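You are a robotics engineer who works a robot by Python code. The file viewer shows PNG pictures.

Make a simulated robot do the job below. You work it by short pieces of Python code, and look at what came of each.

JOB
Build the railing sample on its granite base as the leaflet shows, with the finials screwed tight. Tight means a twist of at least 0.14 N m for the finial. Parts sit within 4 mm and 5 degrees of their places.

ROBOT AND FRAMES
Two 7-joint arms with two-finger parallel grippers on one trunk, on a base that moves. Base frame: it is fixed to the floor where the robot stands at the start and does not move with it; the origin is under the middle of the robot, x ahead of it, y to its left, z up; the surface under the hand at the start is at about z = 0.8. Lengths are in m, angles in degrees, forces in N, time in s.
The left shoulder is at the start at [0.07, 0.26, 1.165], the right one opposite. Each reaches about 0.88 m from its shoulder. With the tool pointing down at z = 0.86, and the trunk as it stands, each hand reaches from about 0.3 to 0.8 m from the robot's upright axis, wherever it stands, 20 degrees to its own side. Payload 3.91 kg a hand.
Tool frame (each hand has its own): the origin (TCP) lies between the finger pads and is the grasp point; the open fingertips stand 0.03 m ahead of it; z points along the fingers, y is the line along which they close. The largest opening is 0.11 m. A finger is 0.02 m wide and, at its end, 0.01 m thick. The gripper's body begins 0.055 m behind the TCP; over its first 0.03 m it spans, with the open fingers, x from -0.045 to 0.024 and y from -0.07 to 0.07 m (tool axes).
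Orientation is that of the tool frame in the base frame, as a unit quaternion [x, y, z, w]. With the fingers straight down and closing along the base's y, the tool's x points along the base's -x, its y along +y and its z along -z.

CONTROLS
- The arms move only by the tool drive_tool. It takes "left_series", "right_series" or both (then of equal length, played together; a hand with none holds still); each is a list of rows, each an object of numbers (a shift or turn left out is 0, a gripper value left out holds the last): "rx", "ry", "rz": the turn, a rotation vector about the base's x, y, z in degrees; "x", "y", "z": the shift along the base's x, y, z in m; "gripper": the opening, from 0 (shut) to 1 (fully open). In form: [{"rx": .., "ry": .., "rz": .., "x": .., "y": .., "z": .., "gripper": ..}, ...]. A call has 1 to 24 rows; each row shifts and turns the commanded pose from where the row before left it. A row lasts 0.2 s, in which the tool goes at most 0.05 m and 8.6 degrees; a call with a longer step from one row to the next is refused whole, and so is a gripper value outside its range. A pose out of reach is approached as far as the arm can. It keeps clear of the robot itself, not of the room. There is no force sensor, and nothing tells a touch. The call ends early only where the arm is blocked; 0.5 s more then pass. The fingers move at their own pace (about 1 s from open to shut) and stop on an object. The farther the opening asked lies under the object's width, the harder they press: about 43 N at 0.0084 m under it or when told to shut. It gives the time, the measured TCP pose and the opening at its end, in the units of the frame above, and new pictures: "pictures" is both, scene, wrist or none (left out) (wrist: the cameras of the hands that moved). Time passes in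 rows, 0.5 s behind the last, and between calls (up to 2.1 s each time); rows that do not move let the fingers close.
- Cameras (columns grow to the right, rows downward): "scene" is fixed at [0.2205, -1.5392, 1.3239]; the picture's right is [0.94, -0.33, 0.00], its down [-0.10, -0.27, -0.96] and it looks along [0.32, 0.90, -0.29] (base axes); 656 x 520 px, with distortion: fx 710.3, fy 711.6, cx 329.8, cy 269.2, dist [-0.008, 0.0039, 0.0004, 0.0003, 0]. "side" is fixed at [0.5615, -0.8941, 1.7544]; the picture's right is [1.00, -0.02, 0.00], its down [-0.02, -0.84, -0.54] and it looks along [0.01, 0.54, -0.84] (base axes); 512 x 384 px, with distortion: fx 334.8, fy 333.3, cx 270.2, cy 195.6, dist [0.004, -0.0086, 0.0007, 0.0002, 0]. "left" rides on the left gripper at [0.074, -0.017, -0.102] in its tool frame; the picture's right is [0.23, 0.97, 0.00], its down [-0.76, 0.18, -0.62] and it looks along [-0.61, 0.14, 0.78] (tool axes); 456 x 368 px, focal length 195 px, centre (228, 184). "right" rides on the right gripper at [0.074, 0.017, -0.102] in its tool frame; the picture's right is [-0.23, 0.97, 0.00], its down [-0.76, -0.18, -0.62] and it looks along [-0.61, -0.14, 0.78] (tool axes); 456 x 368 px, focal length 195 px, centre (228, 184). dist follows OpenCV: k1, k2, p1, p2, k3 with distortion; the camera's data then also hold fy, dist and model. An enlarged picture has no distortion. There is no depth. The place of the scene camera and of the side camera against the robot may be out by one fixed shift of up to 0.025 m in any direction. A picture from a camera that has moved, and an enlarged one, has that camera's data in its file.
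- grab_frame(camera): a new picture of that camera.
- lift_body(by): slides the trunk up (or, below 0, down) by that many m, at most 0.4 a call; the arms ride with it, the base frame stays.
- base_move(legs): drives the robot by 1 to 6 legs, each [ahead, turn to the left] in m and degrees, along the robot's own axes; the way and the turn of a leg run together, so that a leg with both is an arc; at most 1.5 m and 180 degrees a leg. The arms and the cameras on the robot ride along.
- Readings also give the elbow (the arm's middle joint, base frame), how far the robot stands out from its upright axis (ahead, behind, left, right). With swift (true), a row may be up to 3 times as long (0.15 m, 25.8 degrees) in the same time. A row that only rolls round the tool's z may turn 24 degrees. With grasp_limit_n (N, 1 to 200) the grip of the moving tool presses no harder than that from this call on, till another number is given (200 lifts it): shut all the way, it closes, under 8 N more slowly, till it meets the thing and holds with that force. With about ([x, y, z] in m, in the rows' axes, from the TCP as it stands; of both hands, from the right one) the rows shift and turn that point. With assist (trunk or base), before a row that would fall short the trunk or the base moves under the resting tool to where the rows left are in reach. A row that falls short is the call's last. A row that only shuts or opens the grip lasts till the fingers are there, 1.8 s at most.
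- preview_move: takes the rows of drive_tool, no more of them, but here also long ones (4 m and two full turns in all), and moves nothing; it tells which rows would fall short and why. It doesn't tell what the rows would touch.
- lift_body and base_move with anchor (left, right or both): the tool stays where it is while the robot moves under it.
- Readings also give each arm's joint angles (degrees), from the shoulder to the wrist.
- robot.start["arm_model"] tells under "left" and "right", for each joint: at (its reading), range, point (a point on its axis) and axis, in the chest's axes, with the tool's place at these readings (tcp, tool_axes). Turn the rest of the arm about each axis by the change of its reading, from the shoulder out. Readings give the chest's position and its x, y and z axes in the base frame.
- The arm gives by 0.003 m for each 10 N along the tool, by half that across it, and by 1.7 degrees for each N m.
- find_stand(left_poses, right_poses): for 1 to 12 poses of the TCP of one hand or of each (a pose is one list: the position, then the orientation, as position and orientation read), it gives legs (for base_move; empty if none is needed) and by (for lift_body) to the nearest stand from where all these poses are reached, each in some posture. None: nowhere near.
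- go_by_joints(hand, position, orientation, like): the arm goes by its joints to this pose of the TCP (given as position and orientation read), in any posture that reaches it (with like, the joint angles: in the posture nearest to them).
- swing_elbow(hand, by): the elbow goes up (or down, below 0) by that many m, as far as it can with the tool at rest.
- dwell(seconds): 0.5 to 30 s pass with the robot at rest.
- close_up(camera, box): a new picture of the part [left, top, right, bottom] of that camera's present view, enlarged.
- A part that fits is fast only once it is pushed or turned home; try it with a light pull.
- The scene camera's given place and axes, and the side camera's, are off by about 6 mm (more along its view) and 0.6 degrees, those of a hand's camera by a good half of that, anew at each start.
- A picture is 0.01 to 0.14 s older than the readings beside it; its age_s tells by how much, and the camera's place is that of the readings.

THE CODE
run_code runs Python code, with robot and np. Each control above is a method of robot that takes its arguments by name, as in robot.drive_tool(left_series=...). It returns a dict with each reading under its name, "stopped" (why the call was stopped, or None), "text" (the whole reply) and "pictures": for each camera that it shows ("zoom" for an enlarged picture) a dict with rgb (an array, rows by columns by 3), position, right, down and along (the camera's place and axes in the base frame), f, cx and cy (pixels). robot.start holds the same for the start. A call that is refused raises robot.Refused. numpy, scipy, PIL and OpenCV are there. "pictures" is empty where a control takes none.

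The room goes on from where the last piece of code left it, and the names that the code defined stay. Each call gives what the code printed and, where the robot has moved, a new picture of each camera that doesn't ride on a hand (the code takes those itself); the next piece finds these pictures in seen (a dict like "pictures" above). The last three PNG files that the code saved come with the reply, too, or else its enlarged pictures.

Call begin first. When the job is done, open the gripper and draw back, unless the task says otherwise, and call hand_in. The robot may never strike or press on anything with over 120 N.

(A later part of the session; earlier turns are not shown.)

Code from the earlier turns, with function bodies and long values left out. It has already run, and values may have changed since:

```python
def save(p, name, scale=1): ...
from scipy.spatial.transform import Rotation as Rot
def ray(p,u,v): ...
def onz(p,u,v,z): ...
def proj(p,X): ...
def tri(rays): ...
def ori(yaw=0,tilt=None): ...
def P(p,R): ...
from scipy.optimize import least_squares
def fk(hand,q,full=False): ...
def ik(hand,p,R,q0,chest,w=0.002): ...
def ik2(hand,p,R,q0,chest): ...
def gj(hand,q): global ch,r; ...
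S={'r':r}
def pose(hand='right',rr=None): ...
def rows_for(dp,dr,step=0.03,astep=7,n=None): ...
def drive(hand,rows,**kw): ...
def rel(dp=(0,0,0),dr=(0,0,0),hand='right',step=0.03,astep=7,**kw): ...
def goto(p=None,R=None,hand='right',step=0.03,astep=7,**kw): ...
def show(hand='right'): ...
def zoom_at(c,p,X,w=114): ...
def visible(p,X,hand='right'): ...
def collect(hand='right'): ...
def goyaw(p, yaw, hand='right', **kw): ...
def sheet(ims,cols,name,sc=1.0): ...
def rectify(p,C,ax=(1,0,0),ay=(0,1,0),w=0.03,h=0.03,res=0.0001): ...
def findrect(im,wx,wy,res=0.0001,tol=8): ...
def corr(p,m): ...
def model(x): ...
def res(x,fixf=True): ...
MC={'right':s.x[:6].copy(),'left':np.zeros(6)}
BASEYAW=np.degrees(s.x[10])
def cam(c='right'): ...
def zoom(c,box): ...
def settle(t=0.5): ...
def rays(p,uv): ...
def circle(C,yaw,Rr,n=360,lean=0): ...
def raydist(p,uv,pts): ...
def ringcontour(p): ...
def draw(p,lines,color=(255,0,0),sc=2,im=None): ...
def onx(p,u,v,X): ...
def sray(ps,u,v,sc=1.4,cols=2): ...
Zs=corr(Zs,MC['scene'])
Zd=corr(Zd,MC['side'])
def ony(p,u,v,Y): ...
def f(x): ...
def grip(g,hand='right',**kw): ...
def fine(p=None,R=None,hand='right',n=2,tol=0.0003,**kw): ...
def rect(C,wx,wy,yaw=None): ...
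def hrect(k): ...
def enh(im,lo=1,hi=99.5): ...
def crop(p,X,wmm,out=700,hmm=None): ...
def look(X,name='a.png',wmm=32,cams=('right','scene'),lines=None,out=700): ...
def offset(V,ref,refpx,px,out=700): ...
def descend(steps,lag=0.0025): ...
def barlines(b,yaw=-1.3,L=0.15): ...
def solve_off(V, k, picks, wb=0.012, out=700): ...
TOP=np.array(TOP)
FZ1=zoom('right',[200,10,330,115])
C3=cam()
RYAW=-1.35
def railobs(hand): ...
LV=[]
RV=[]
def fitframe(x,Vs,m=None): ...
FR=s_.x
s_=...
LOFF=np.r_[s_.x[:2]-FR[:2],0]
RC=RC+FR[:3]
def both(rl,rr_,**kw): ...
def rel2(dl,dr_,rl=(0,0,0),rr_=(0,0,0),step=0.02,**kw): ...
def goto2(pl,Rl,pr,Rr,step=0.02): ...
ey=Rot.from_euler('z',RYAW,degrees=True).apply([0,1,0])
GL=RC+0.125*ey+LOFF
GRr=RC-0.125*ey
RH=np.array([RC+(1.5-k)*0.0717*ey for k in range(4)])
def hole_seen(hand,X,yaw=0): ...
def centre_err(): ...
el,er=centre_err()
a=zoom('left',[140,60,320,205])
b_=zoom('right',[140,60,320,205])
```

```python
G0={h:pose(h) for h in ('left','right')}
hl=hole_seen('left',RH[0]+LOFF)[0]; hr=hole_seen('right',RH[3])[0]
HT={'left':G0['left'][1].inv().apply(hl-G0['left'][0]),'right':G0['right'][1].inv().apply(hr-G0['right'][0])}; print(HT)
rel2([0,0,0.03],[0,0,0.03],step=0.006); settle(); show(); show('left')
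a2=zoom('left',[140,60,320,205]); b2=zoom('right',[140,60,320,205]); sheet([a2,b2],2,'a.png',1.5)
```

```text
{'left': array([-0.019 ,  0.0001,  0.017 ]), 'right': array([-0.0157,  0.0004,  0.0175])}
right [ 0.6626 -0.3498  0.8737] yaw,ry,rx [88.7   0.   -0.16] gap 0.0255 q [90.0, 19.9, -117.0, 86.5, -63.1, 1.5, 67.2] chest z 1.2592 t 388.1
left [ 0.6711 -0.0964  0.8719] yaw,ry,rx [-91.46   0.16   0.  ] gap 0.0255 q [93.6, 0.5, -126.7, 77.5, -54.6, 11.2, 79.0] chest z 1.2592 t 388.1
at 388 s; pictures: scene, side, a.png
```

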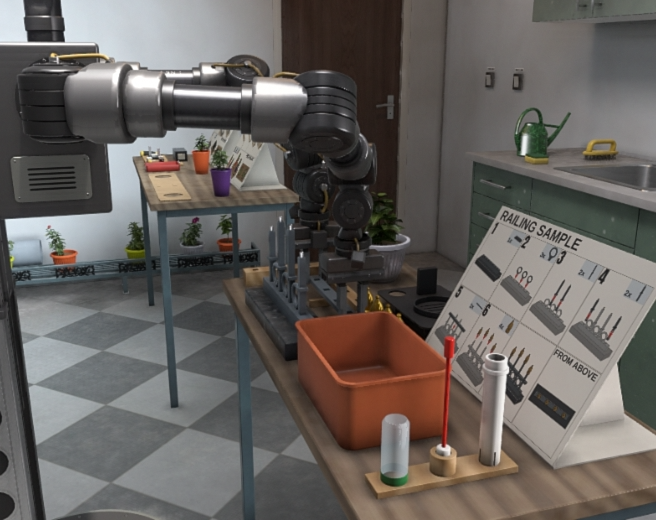

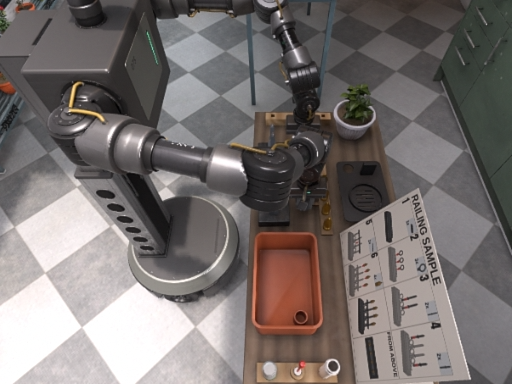

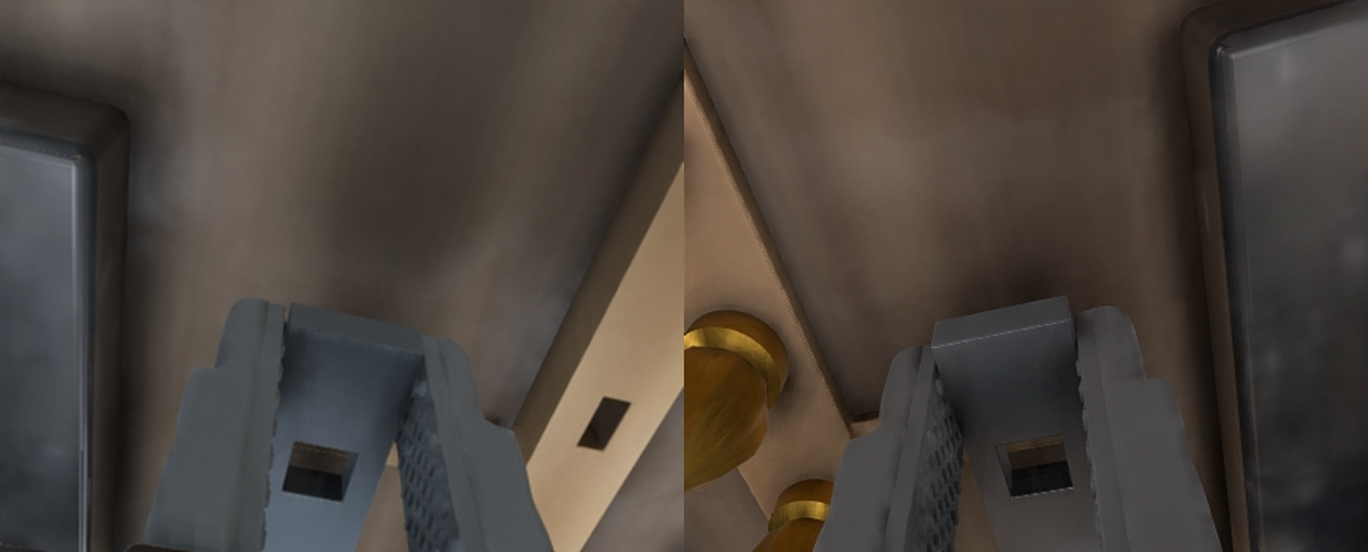

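```python
def rigid(d,dyaw=0,dpitch=0,step=0.02):
    pl,pr=pose('left')[0],pose('right')[0]; c=(pl+pr)/2; rv=np.array([dpitch,0,dyaw]); R=Rot.from_rotvec(rv,degrees=True)
    return rel2(np.array(d)+R.apply(pl-c)-(pl-c),np.array(d)+R.apply(pr-c)-(pr-c),rv,rv,step)
rigid([0,0,0.21]); rigid([0.5677-RC[0],-0.232-RC[1],0],BASEYAW-RYAW,step=0.015); settle(); show(); show('left')
def railmodel():
    hs={h:pose(h)[0]+pose(h)[1].apply(HT[h])-(LOFF if h=='left' else 0) for h in HT}
    return np.array([hs['left']+(hs['right']-hs['left'])*k/3 for k in range(4)])
print(railmodel())
a=zoom('left',[140,20,320,205]); b_=zoom('right',[140,20,320,205]); sheet([a,b_],2,'a.png',1.5)
St=zoom('scene',[235,160,344,246]); M=railmodel()
save(draw(St,[rect(h,0.0136,0.0136) for h in M]+[rect(M.mean(0),0.026,0.279)],sc=2),'b.png')
save(zoom('side',[240,70,325,170]),'c.png',2)
```

```text
right [ 0.5675 -0.3563  1.084 ] yaw,ry,rx [90.32 -0.   -0.16] gap 0.0255 q [116.5, 28.8, -110.7, 120.7, -72.0, 15.9, 88.7] chest z 1.2652 t 393.2
left [ 0.5678 -0.1039  1.0824] yaw,ry,rx [-89.68   0.    -0.  ] gap 0.0255 q [115.2, 8.2, -107.5, 110.7, -68.3, 18.6, 103.7] chest z 1.2652 t 393.2
[[ 0.567  -0.1253  1.0654]
 [ 0.567  -0.1971  1.0658]
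 [ 0.567  -0.2688  1.0661]
 [ 0.567  -0.3406  1.0665]]
at 393 s; pictures: scene, side, a.png, b.png, c.png
```

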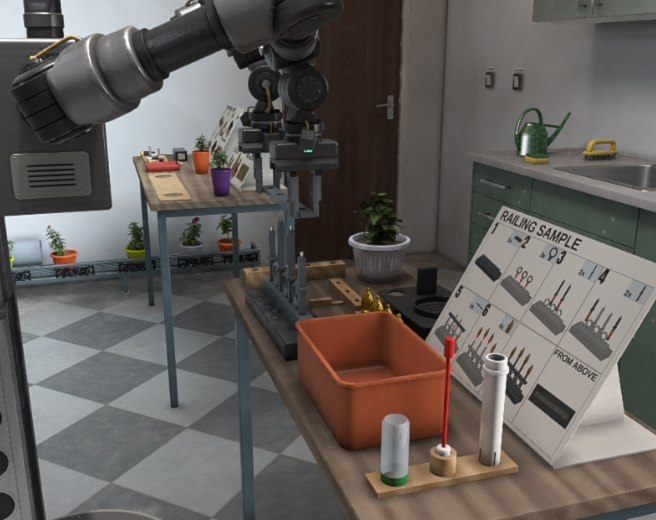

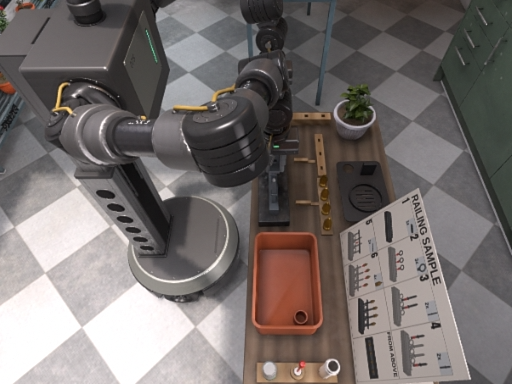

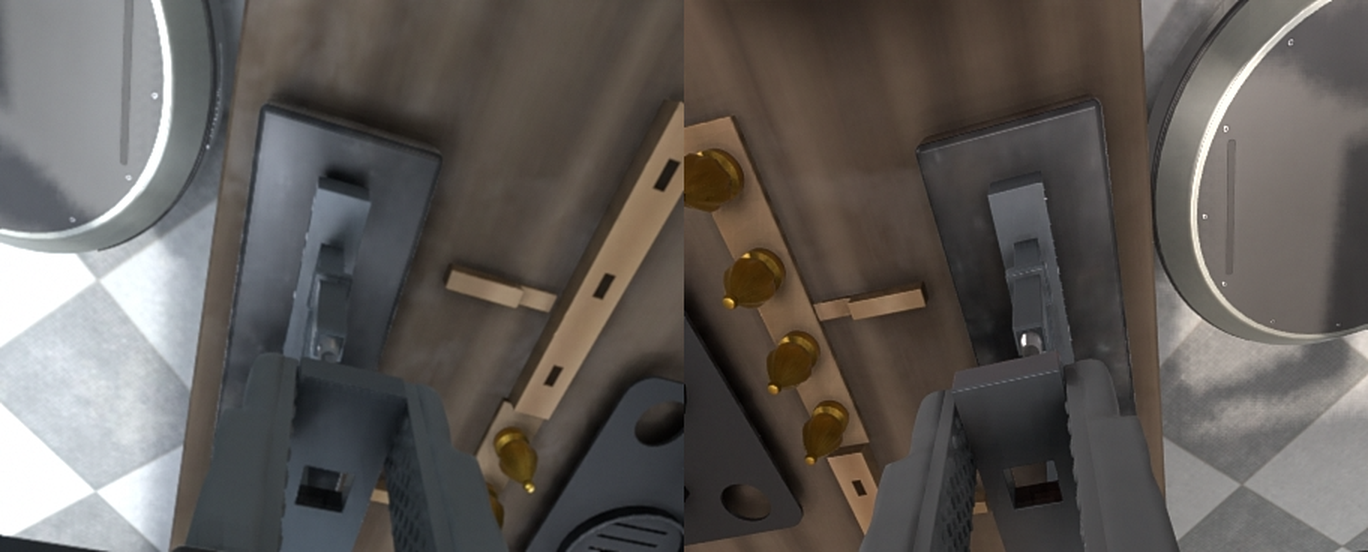

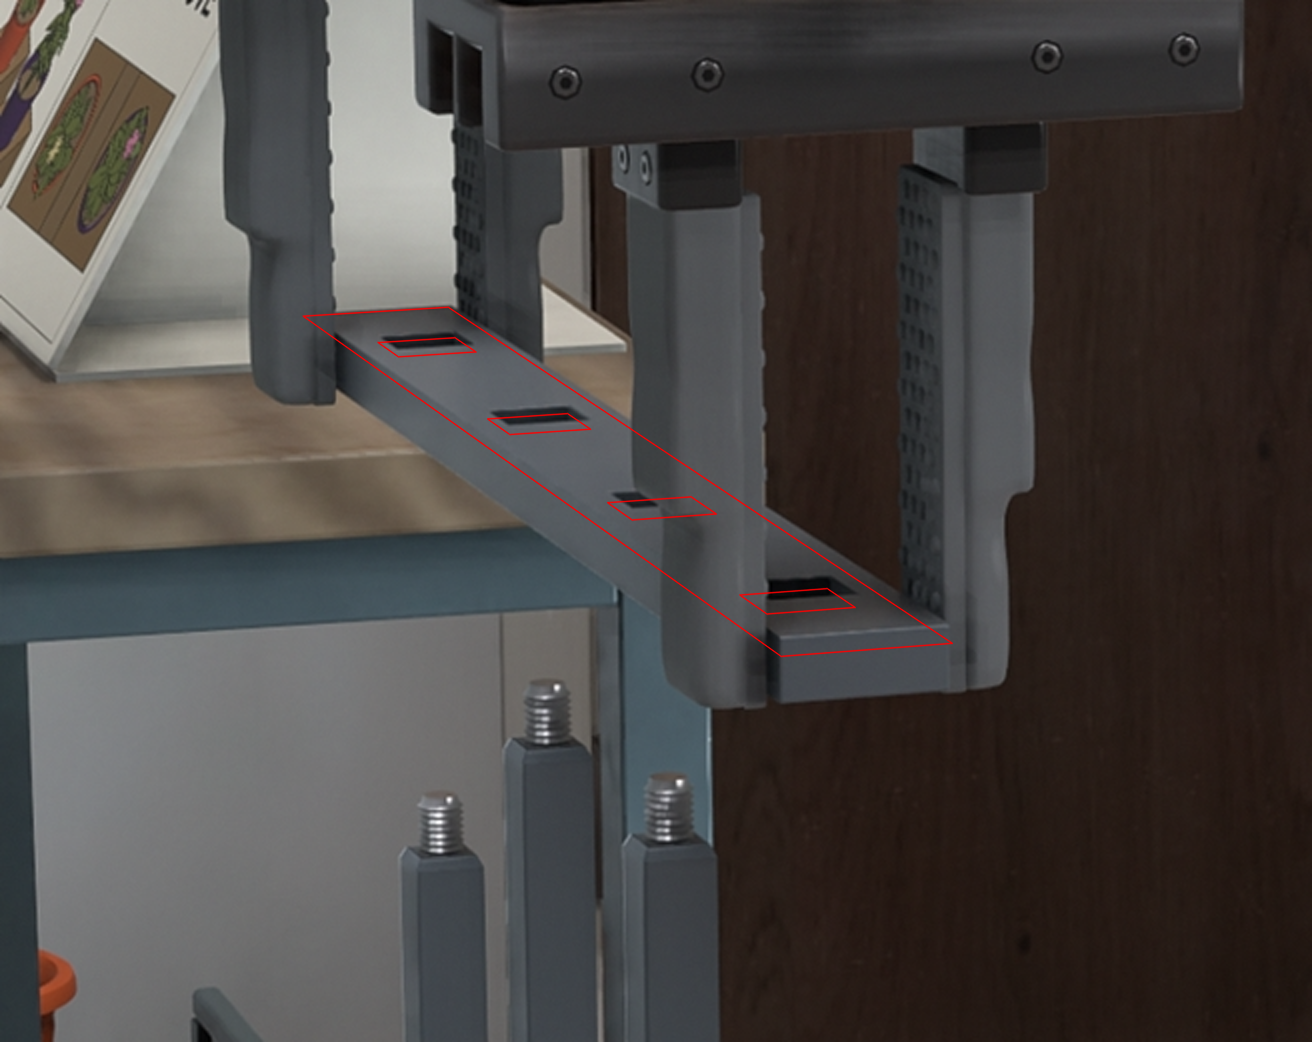

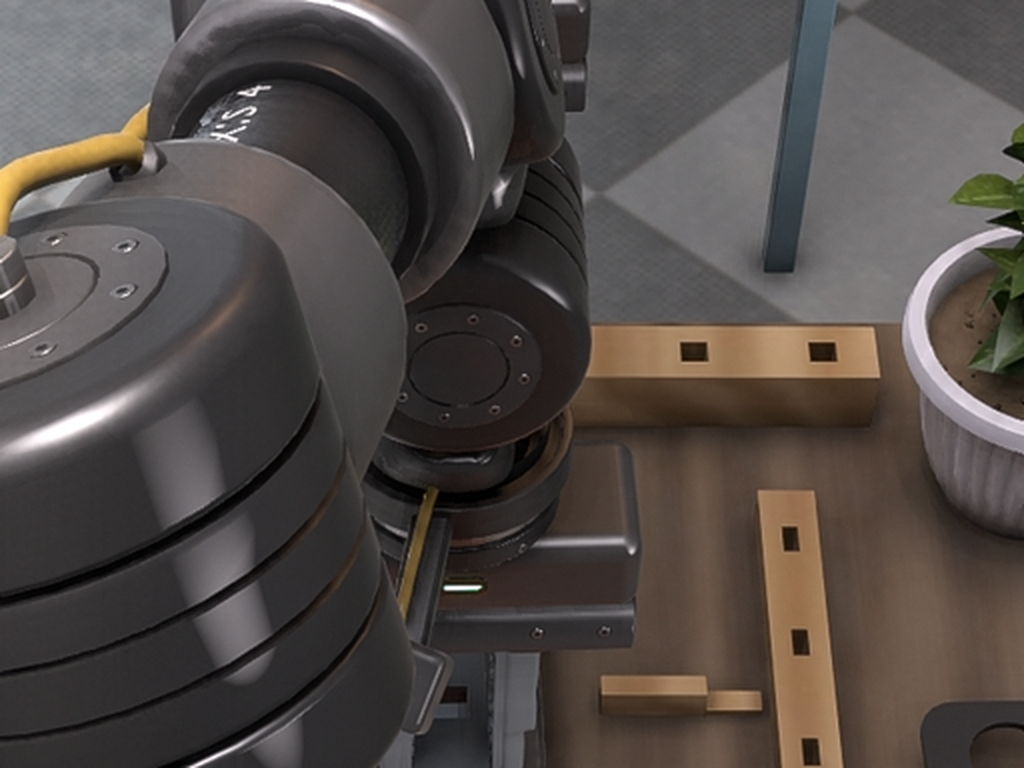

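```python
def endlook():
    out=[]
    for h,k in (('left',0),('right',3)):
        off=LOFF if h=='left' else 0
        p=cam(h); z=zoom_at(h,p,TOP[k]+off+[0,0,-0.01],w=76); q=crop(z,TOP[k]+off+[0,0,-0.01],45,700); q['rgb']=enh(q['rgb']); out.append(q)
    sheet(out,2,'a.png'); return out
E=endlook()
for k,uv in [(0,(426,340)),(1,(539,414)),(3,(796,589))]:
    print(k,'rail hole on y',ony(St,uv[0]/2,uv[1]/2,TOP[k][1]))
for k,uv in [(0,(440,796)),(1,(545,684)),(2,(667,778))]:
    print(k,'stud',ony(St,uv[0]/2,uv[1]/2,TOP[k][1]))
```

```text
0 rail hole on y [ 0.5673 -0.1238  1.0664]
1 rail hole on y [ 0.5676 -0.1954  1.0671]
3 rail hole on y [ 0.5678 -0.3375  1.0676]
0 stud [ 0.568  -0.1238  0.9863]
1 stud [ 0.5677 -0.1954  1.022 ]
2 stud [ 0.5678 -0.2669  1.0225]
at 393 s; pictures: a.png
```

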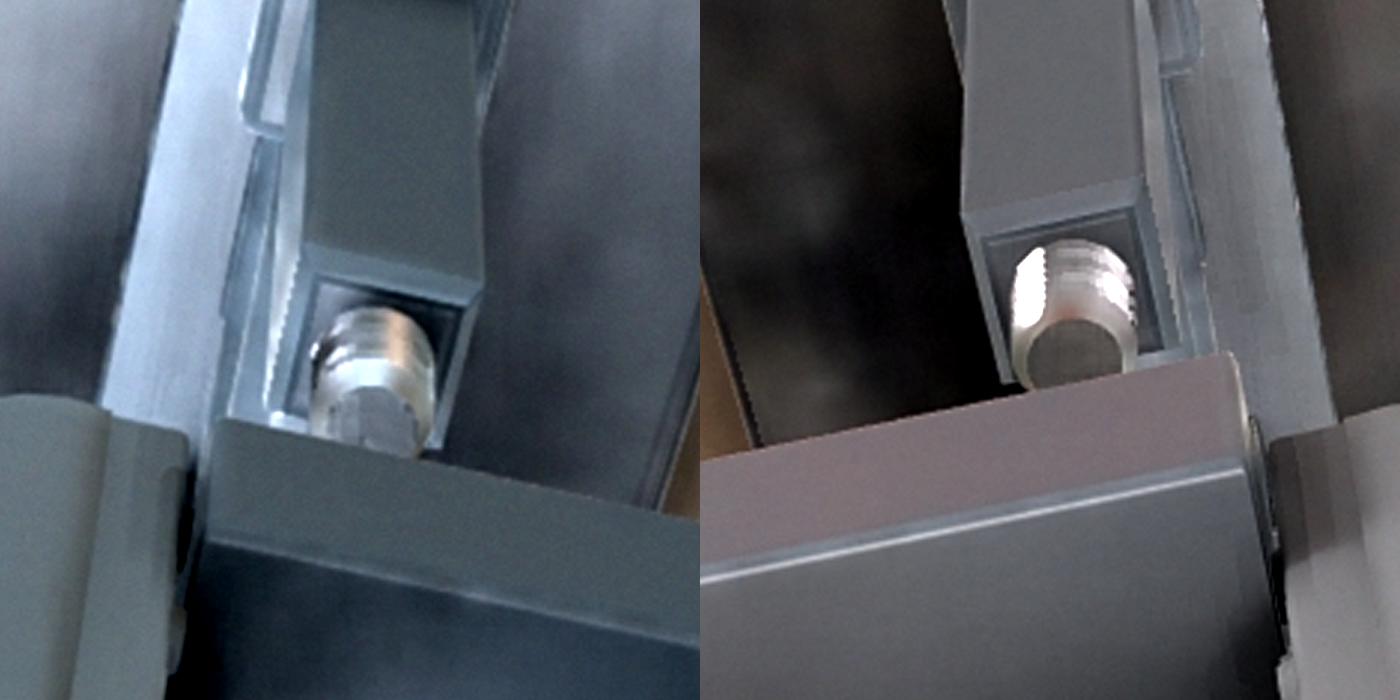

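```python
for (h,k,uv),q in zip((('left',0,(372,430)),('right',3,(1074-700,364))),E):
    H_=pose(h)[0]+pose(h)[1].apply(HT[h])
    for dz in (0.0801,):
        X=onz(q,*uv,H_[2]-dz); print(h,'stud - hole',(X-H_)*1000)
```

```text
left stud - hole [  2.3053   0.7737 -80.1   ]
right stud - hole [ -0.5745   0.2488 -80.1   ]
at 393 s; pictures: none, as the robot has not moved
```

```python
rel2([0.0008,0.0005,0],[0.0003,0.0005,0])
def descend2(steps,lag=0.0025,step=0.003):
    z0=np.array([pose(h)[0][2] for h in ('left','right')]); tot=0
    for d in steps:
        rel2([0,0,-d],[0,0,-d],step=step); tot+=d; z=np.array([pose(h)[0][2] for h in ('left','right')]); lg=tot-(z0-z)
        print(pose('left')[0],pose('right')[0],'lag',(lg*1000).round(1))
        if lg.max()>lag: return False
    return True
ok=descend2([0.028,0.008,0.005,0.004,0.004])
settle(); St=zoom('scene',[235,175,344,261]); save(St,'a.png',2)
```

```text
[ 0.5694 -0.103   1.0558] [ 0.5672 -0.3568  1.0562] lag [0.3 0.3]
[ 0.5683 -0.1028  1.0476] [ 0.5671 -0.3572  1.0474] lag [ 0.1 -0.5]
[ 0.5687 -0.103   1.0417] [ 0.5674 -0.3559  1.0428] lag [-0.8 -0.1]
[ 0.5699 -0.1034  1.0371] [ 0.5677 -0.3556  1.0399] lag [-1.4  1. ]
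[ 0.5684 -0.1021  1.0343] [ 0.5678 -0.3566  1.0357] lag [-0.2  0.8]
at 400 s; pictures: scene, side, a.png
```

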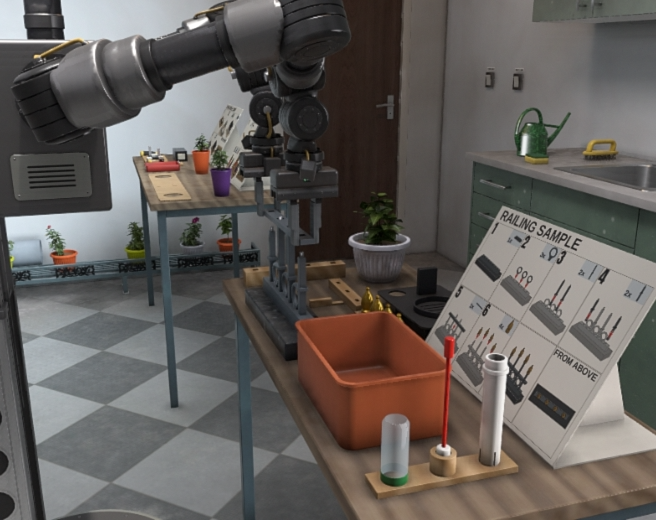

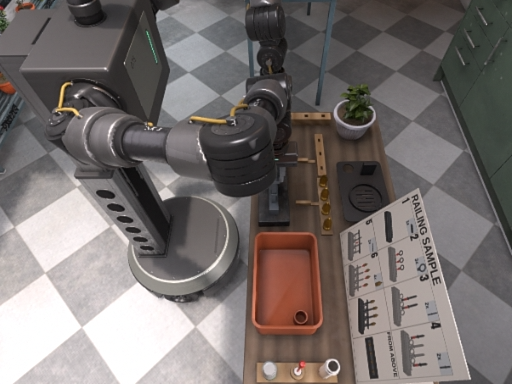

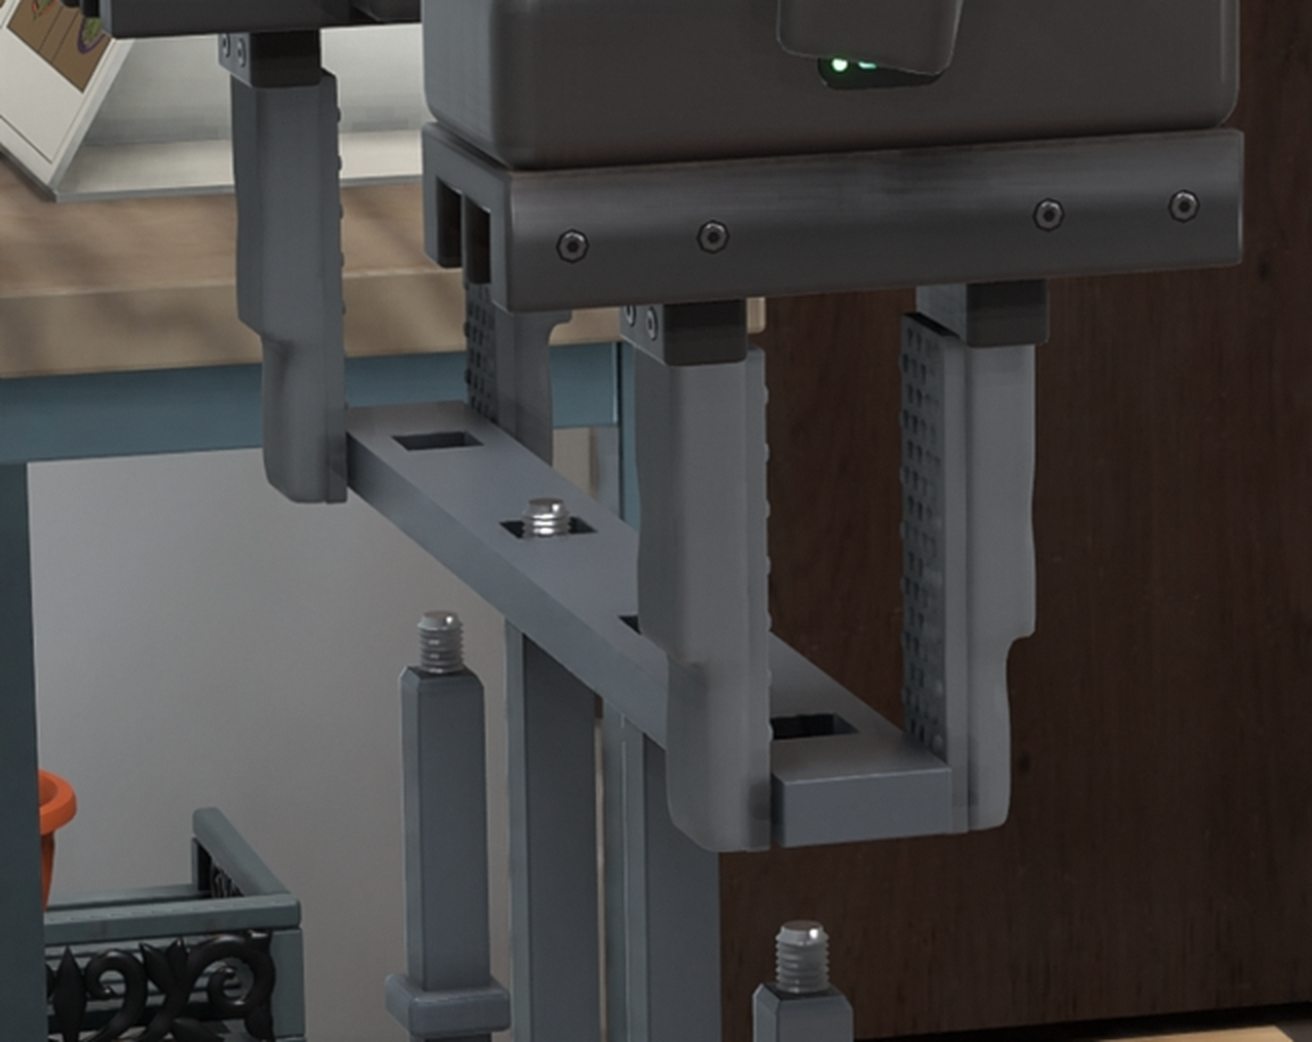

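```python
ok=descend2([0.015,0.008,0.005,0.004,0.004,0.008],lag=0.003)
settle(); St=zoom('scene',[235,195,344,281]); save(St,'a.png',1.6)
a=zoom('left',[160,90,310,211]); b_=zoom('right',[160,90,310,211]); sheet([a,b_],2,'b.png',1.5)
```

```text
[ 0.5672 -0.103   1.0188] [ 0.5676 -0.3562  1.0204] lag [-0.4 -0.3]
[ 0.5677 -0.1042  1.0107] [ 0.5661 -0.3565  1.0119] lag [-0.5 -0.8]
[ 0.5683 -0.1031  1.0063] [ 0.5678 -0.3564  1.0068] lag [ 0.1 -0.9]
[ 0.5677 -0.102   1.002 ] [ 0.5689 -0.3561  1.0036] lag [-0.2 -0.1]
[ 0.5688 -0.1025  0.9987] [ 0.5679 -0.3558  0.9985] lag [ 0.5 -1.2]
[ 0.5695 -0.1035  0.9892] [ 0.5668 -0.3563  0.9913] lag [-1.  -0.4]
at 406 s; pictures: scene, side, a.png, b.png
```

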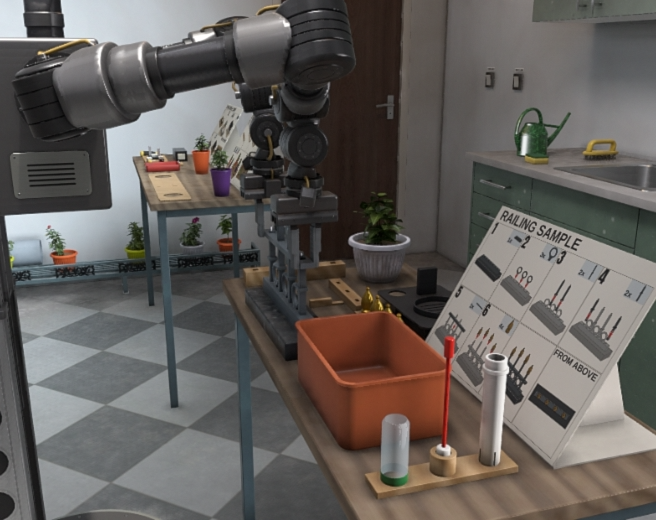

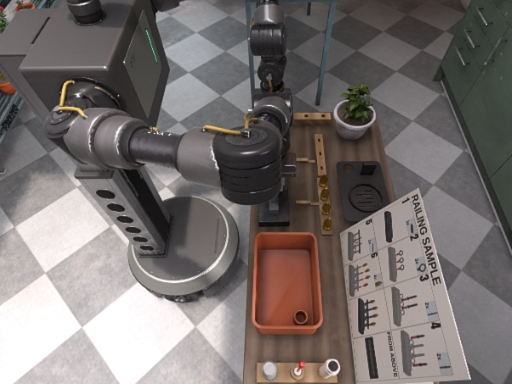

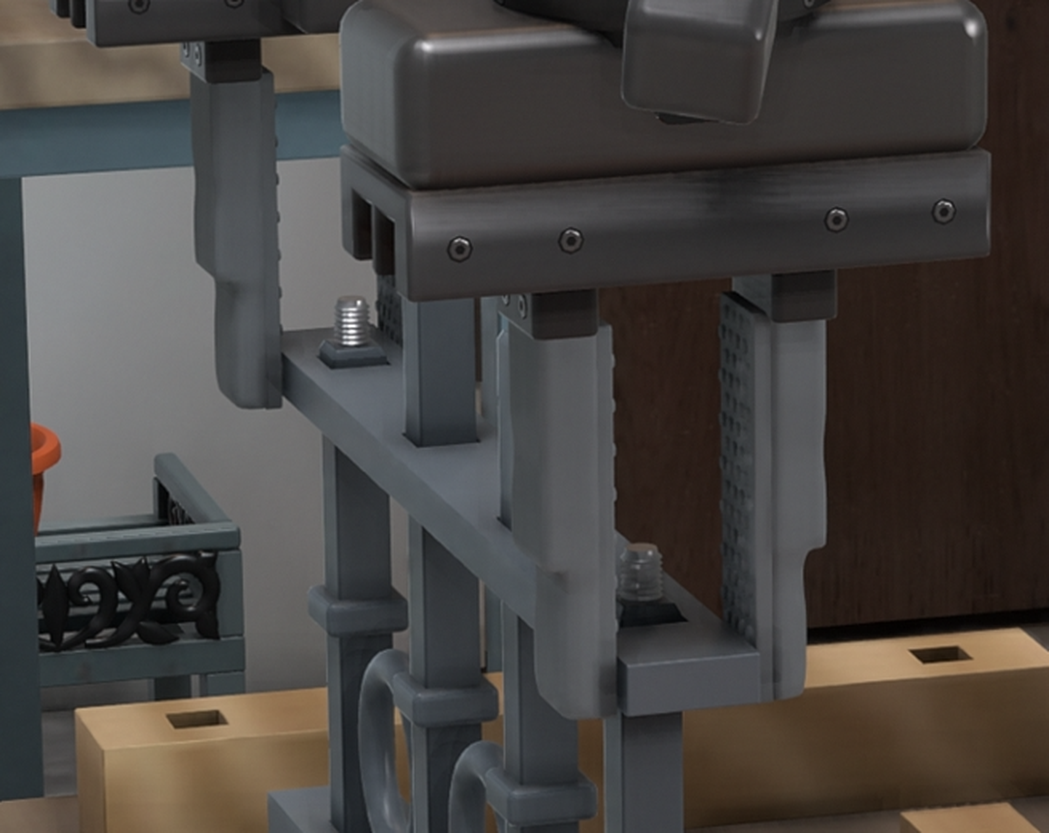

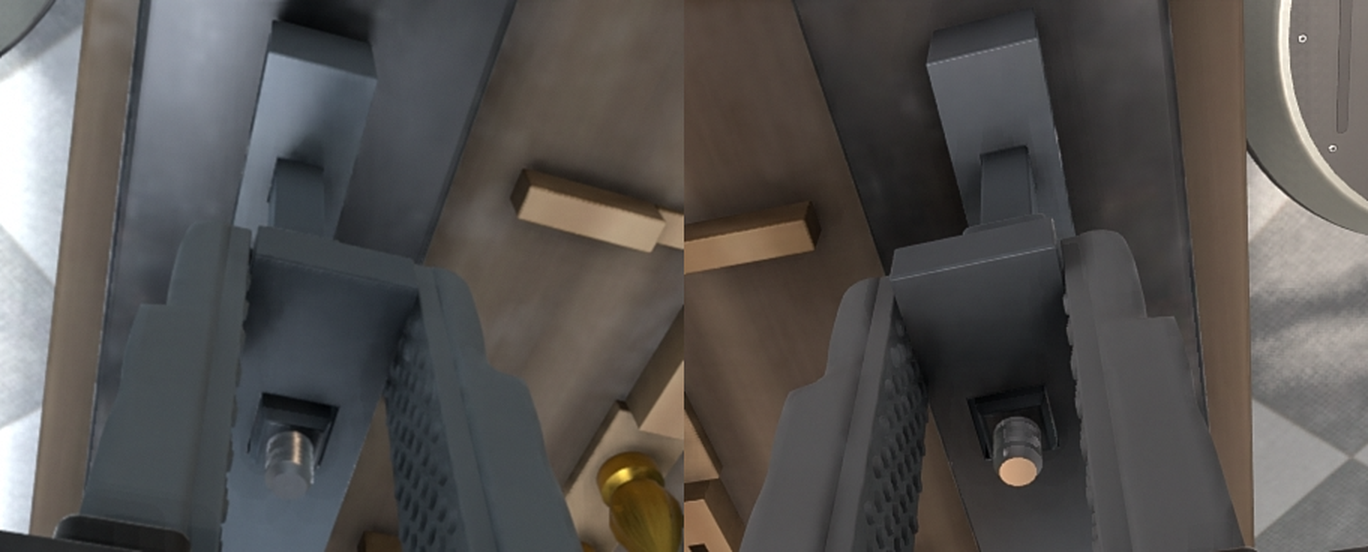

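```python
ok=descend2([0.015,0.012,0.008,0.004,0.002,0.002,0.002,0.002],lag=0.0025)
settle(); St=zoom('scene',[240,225,349,311]); save(St,'a.png',2)
```

```text
[ 0.5683 -0.1028  0.9749] [ 0.5678 -0.3574  0.9757] lag [ 0.9 -0.5]
[ 0.5692 -0.1029  0.9618] [ 0.5678 -0.3564  0.9636] lag [-0.2 -0.6]
[ 0.5687 -0.1033  0.9545] [ 0.5682 -0.3554  0.9572] lag [0.5 1. ]
[ 0.5696 -0.1032  0.9512] [ 0.5675 -0.3558  0.9503] lag [ 1.2 -1.9]
[ 0.5696 -0.1036  0.9489] [ 0.5686 -0.3566  0.95  ] lag [ 0.9 -0.2]
[ 0.5687 -0.1039  0.9475] [ 0.5675 -0.3564  0.9488] lag [1.5 0.6]
[ 0.5687 -0.1039  0.9475] [ 0.5672 -0.3565  0.9487] lag [3.5 2.5]
at 413 s; pictures: scene, side, a.png
```

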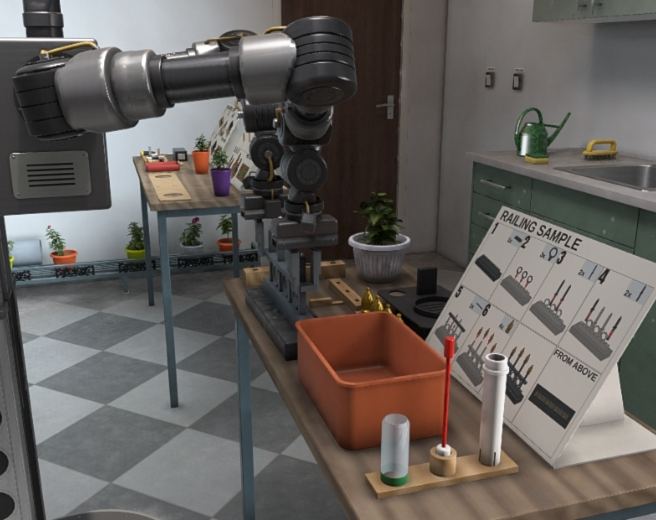

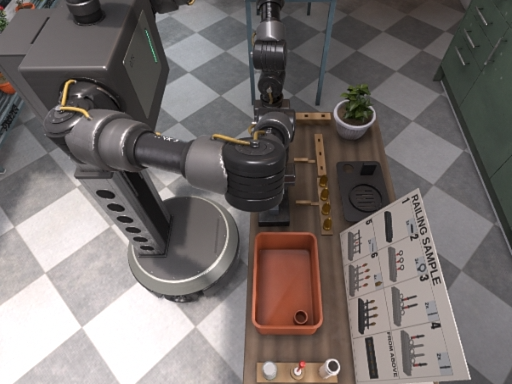

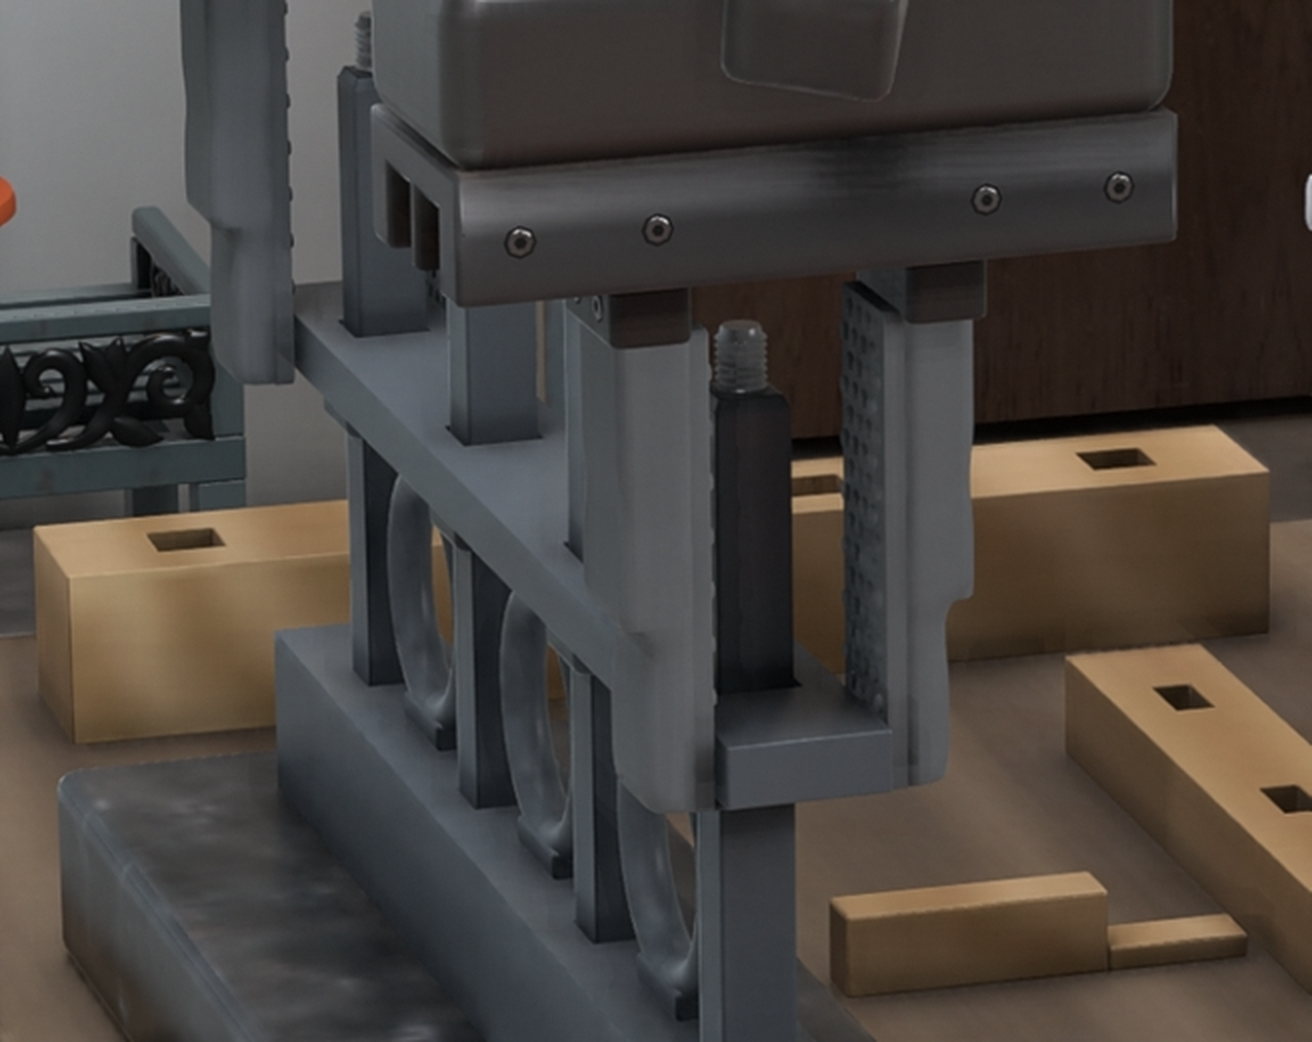

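```python
rel2([0,0,0.002],[0,0,0.002]); both([{'gripper':0.42}],[{'gripper':0.42}]); rel2([0,0.01,0.12],[0,-0.01,0.12],step=0.02)
goto([0.58,0.10,1.10],ori(-90),hand='left')
grip(0.55); goto([0.69,-0.35,1.06],ori(120)); goto([0.70,-0.33,0.96],ori(180)); settle(); show()
F0=np.array([[0.740-0.0015*k,-0.244-0.055*k,0.868] for k in range(4)])
D1=cam(); D1z=[zoom_at('right',D1,f_-[0,0,0.02],w=110) for f_ in F0]
goto([0.70,-0.33,0.96],ori(90)); goto([0.685,-0.325,0.94],ori(20,[0,-20,0])); settle(); show()
D2=cam(); D2z=[zoom_at('right',D2,f_-[0,0,0.03],w=110) for f_ in F0]
sheet(D1z,2,'a.png',1.4); sheet(D2z,2,'b.png',1.4); save(D2,'c.png',2)
```

```text
right [ 0.6976 -0.3289  0.9592] yaw,ry,rx [179.66   0.23   0.46] gap 0.0607 q [103.1, 13.9, -125.8, 83.5, -58.6, 16.4, -20.8] chest z 1.2647 t 423.8
right [ 0.6859 -0.3263  0.9395] yaw,ry,rx [ 19.99 -19.77  -0.02] gap 0.0607 q [90.1, 23.7, -104.7, 100.2, -70.2, -21.4, 143.7] chest z 1.261 t 430.2
at 430 s; pictures: scene, side, a.png, b.png, c.png
```

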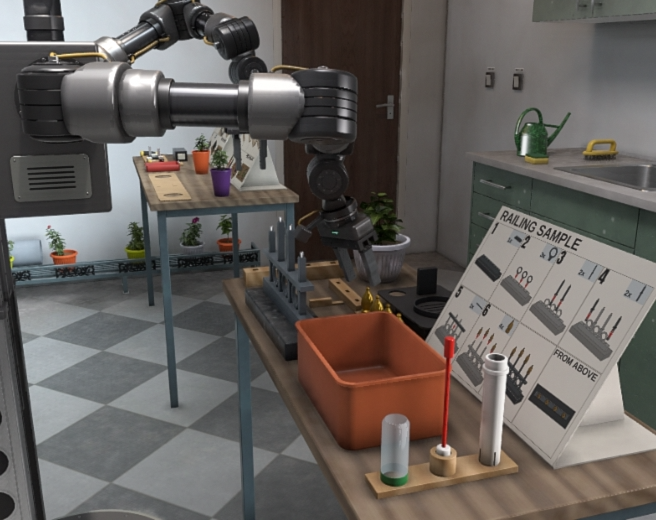

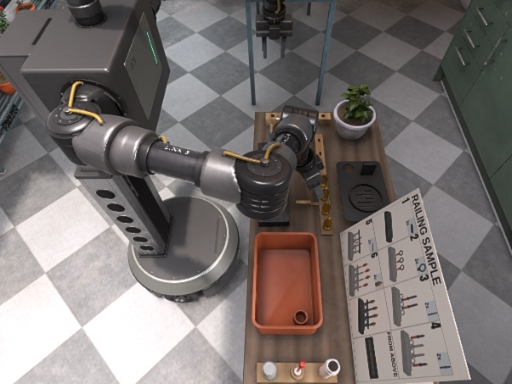

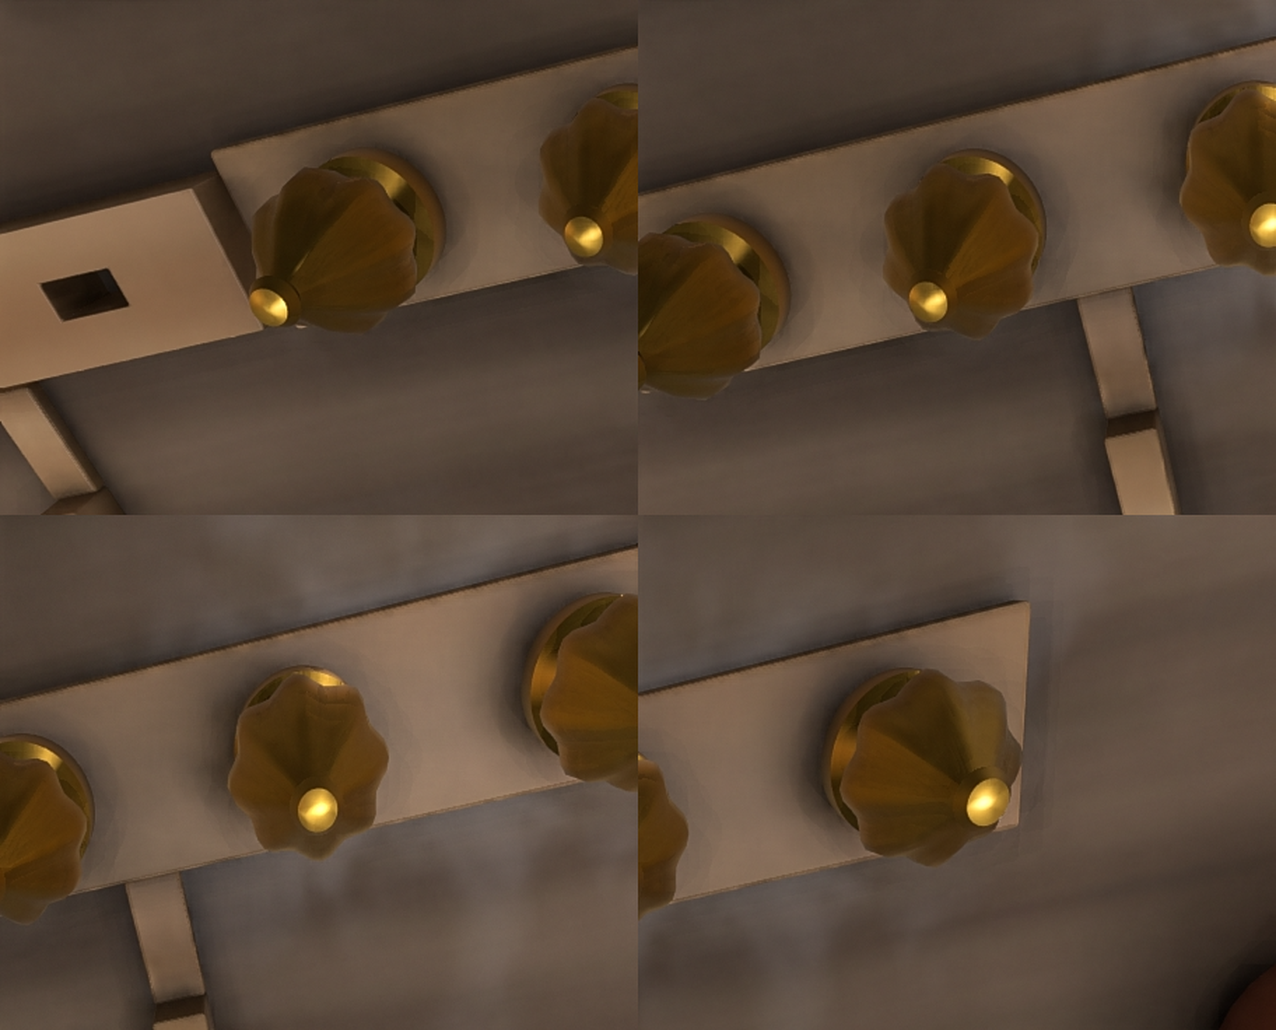

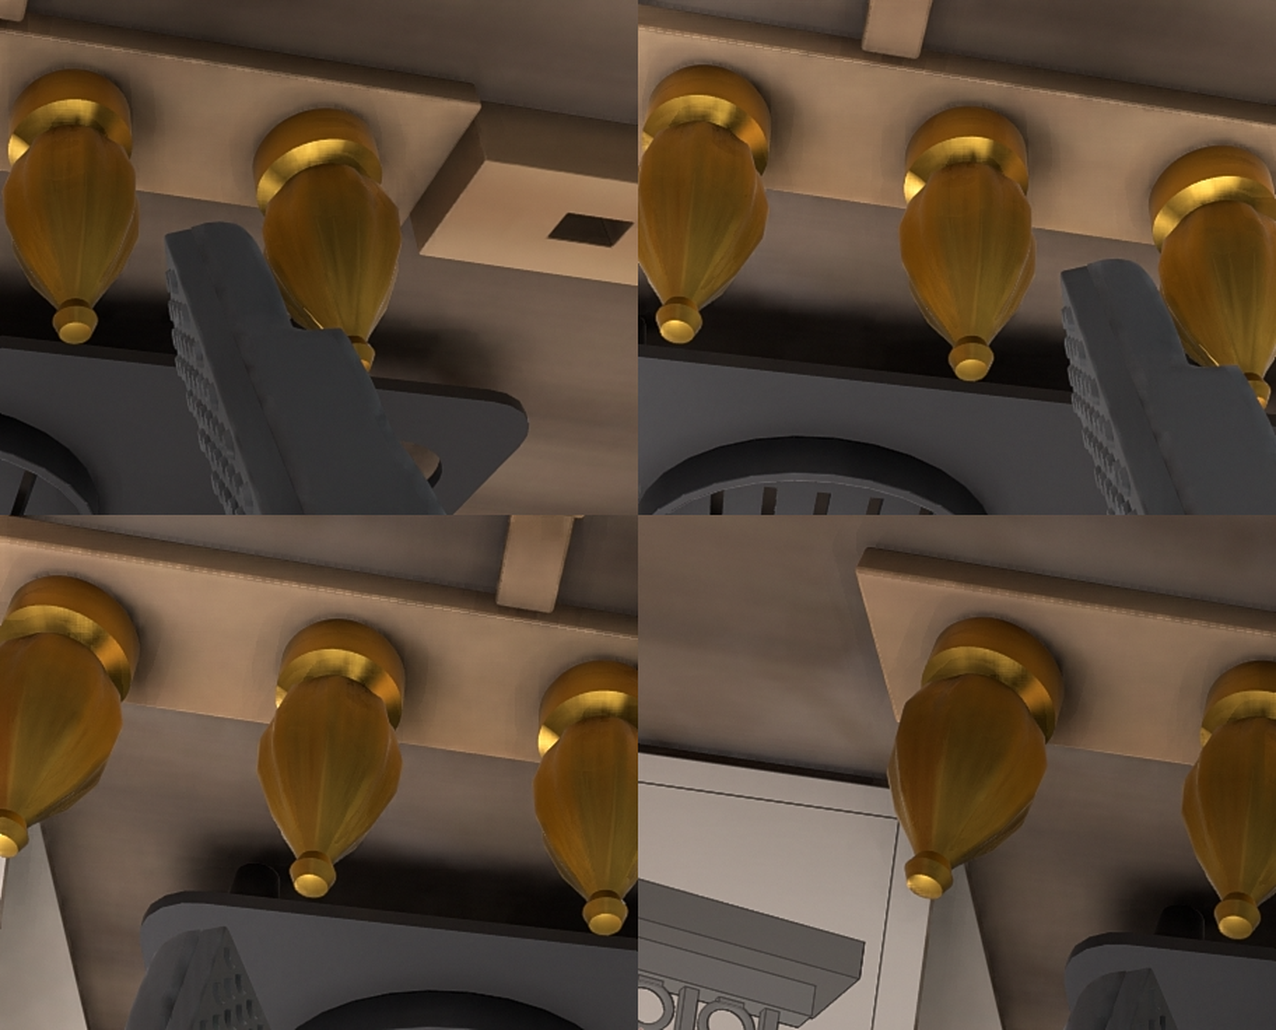

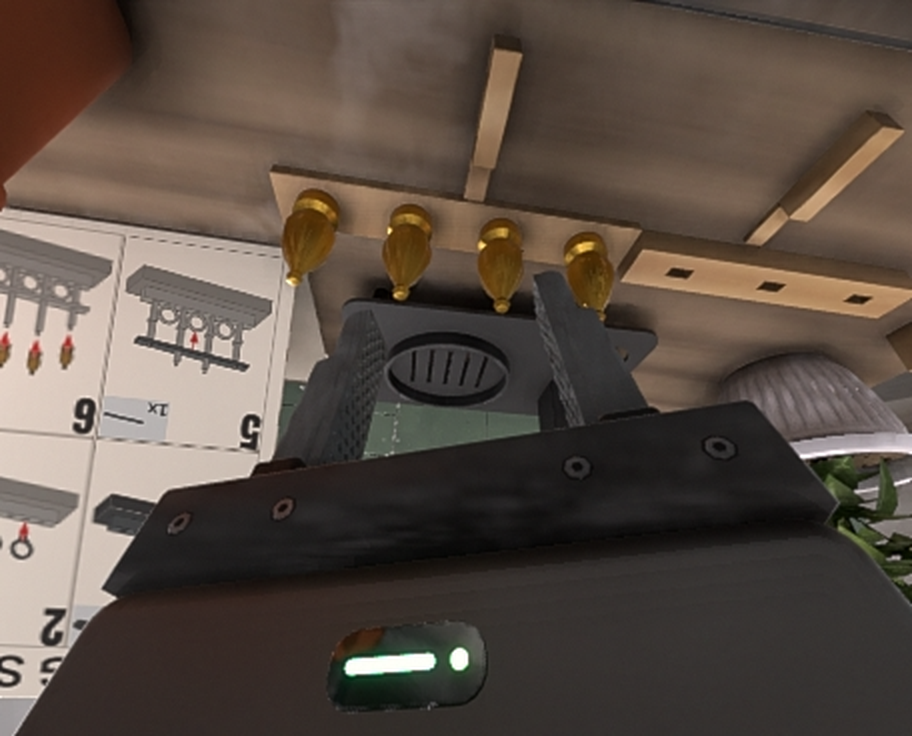

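```python
goto([0.70,-0.325,1.02],ori(25)); goto([0.70,-0.30,1.05],ori(90)); show()
FT=[]
for o in [[sray(D1z,267,306),ray(FZ1,194/1.5,317/1.5),ray(C3,267/2,315/2)],[sray(D1z,927,301),sray(D2z,971,369),ray(FZ1,587/1.5,306/1.5)],[sray(D1z,317,810),sray(D2z,312,887)],[sray(D1z,987,802),sray(D2z,928,886)]]:
    X,e=tri(o); print(X,np.round(e,4)); FT.append(X)
FT=np.array(FT)
print('board',tri([sray(D1z,1029,602),sray(D2z,857,569)]))
Sf=zoom('scene',[330,265,439,351]); q=crop(Sf,FT[0]-[0,0,0.03],90,900)
ls=[[FT[0]+[0,0,0.005],FT[0]-[0,0,0.07]]]+[[FT[0]+[-0.02,0,-d],FT[0]+[0.02,0,-d]] for d in np.arange(0,0.071,0.01)]
save(draw(q,ls,sc=1,color=(0,255,0)),'a.png')
sheet([rectify(D1z[k],FT[k]-[0,0,0.036],w=0.05,h=0.05,res=0.000125) for k in range(4)],4,'b.png',0.9)
```

```text
right [ 0.6998 -0.2991  1.051 ] yaw,ry,rx [90.16 -0.08 -0.08] gap 0.0607 q [112.4, 10.4, -123.6, 83.7, -63.1, 25.0, 71.4] chest z 1.2637 t 433.8
[ 0.7385 -0.2412  0.8678] [0.0004 0.0004 0.0004]
[ 0.7373 -0.2967  0.8679] [0.0005 0.0005 0.0005]
[ 0.7358 -0.3521  0.8689] [0.0001 0.0001]
[ 0.7345 -0.4071  0.8684] [0.0004 0.0004]
board (array([ 0.7475, -0.4502,  0.7616]), [0.00218296633570322, 0.0021829663357032904])
at 434 s; pictures: scene, side, a.png, b.png
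```

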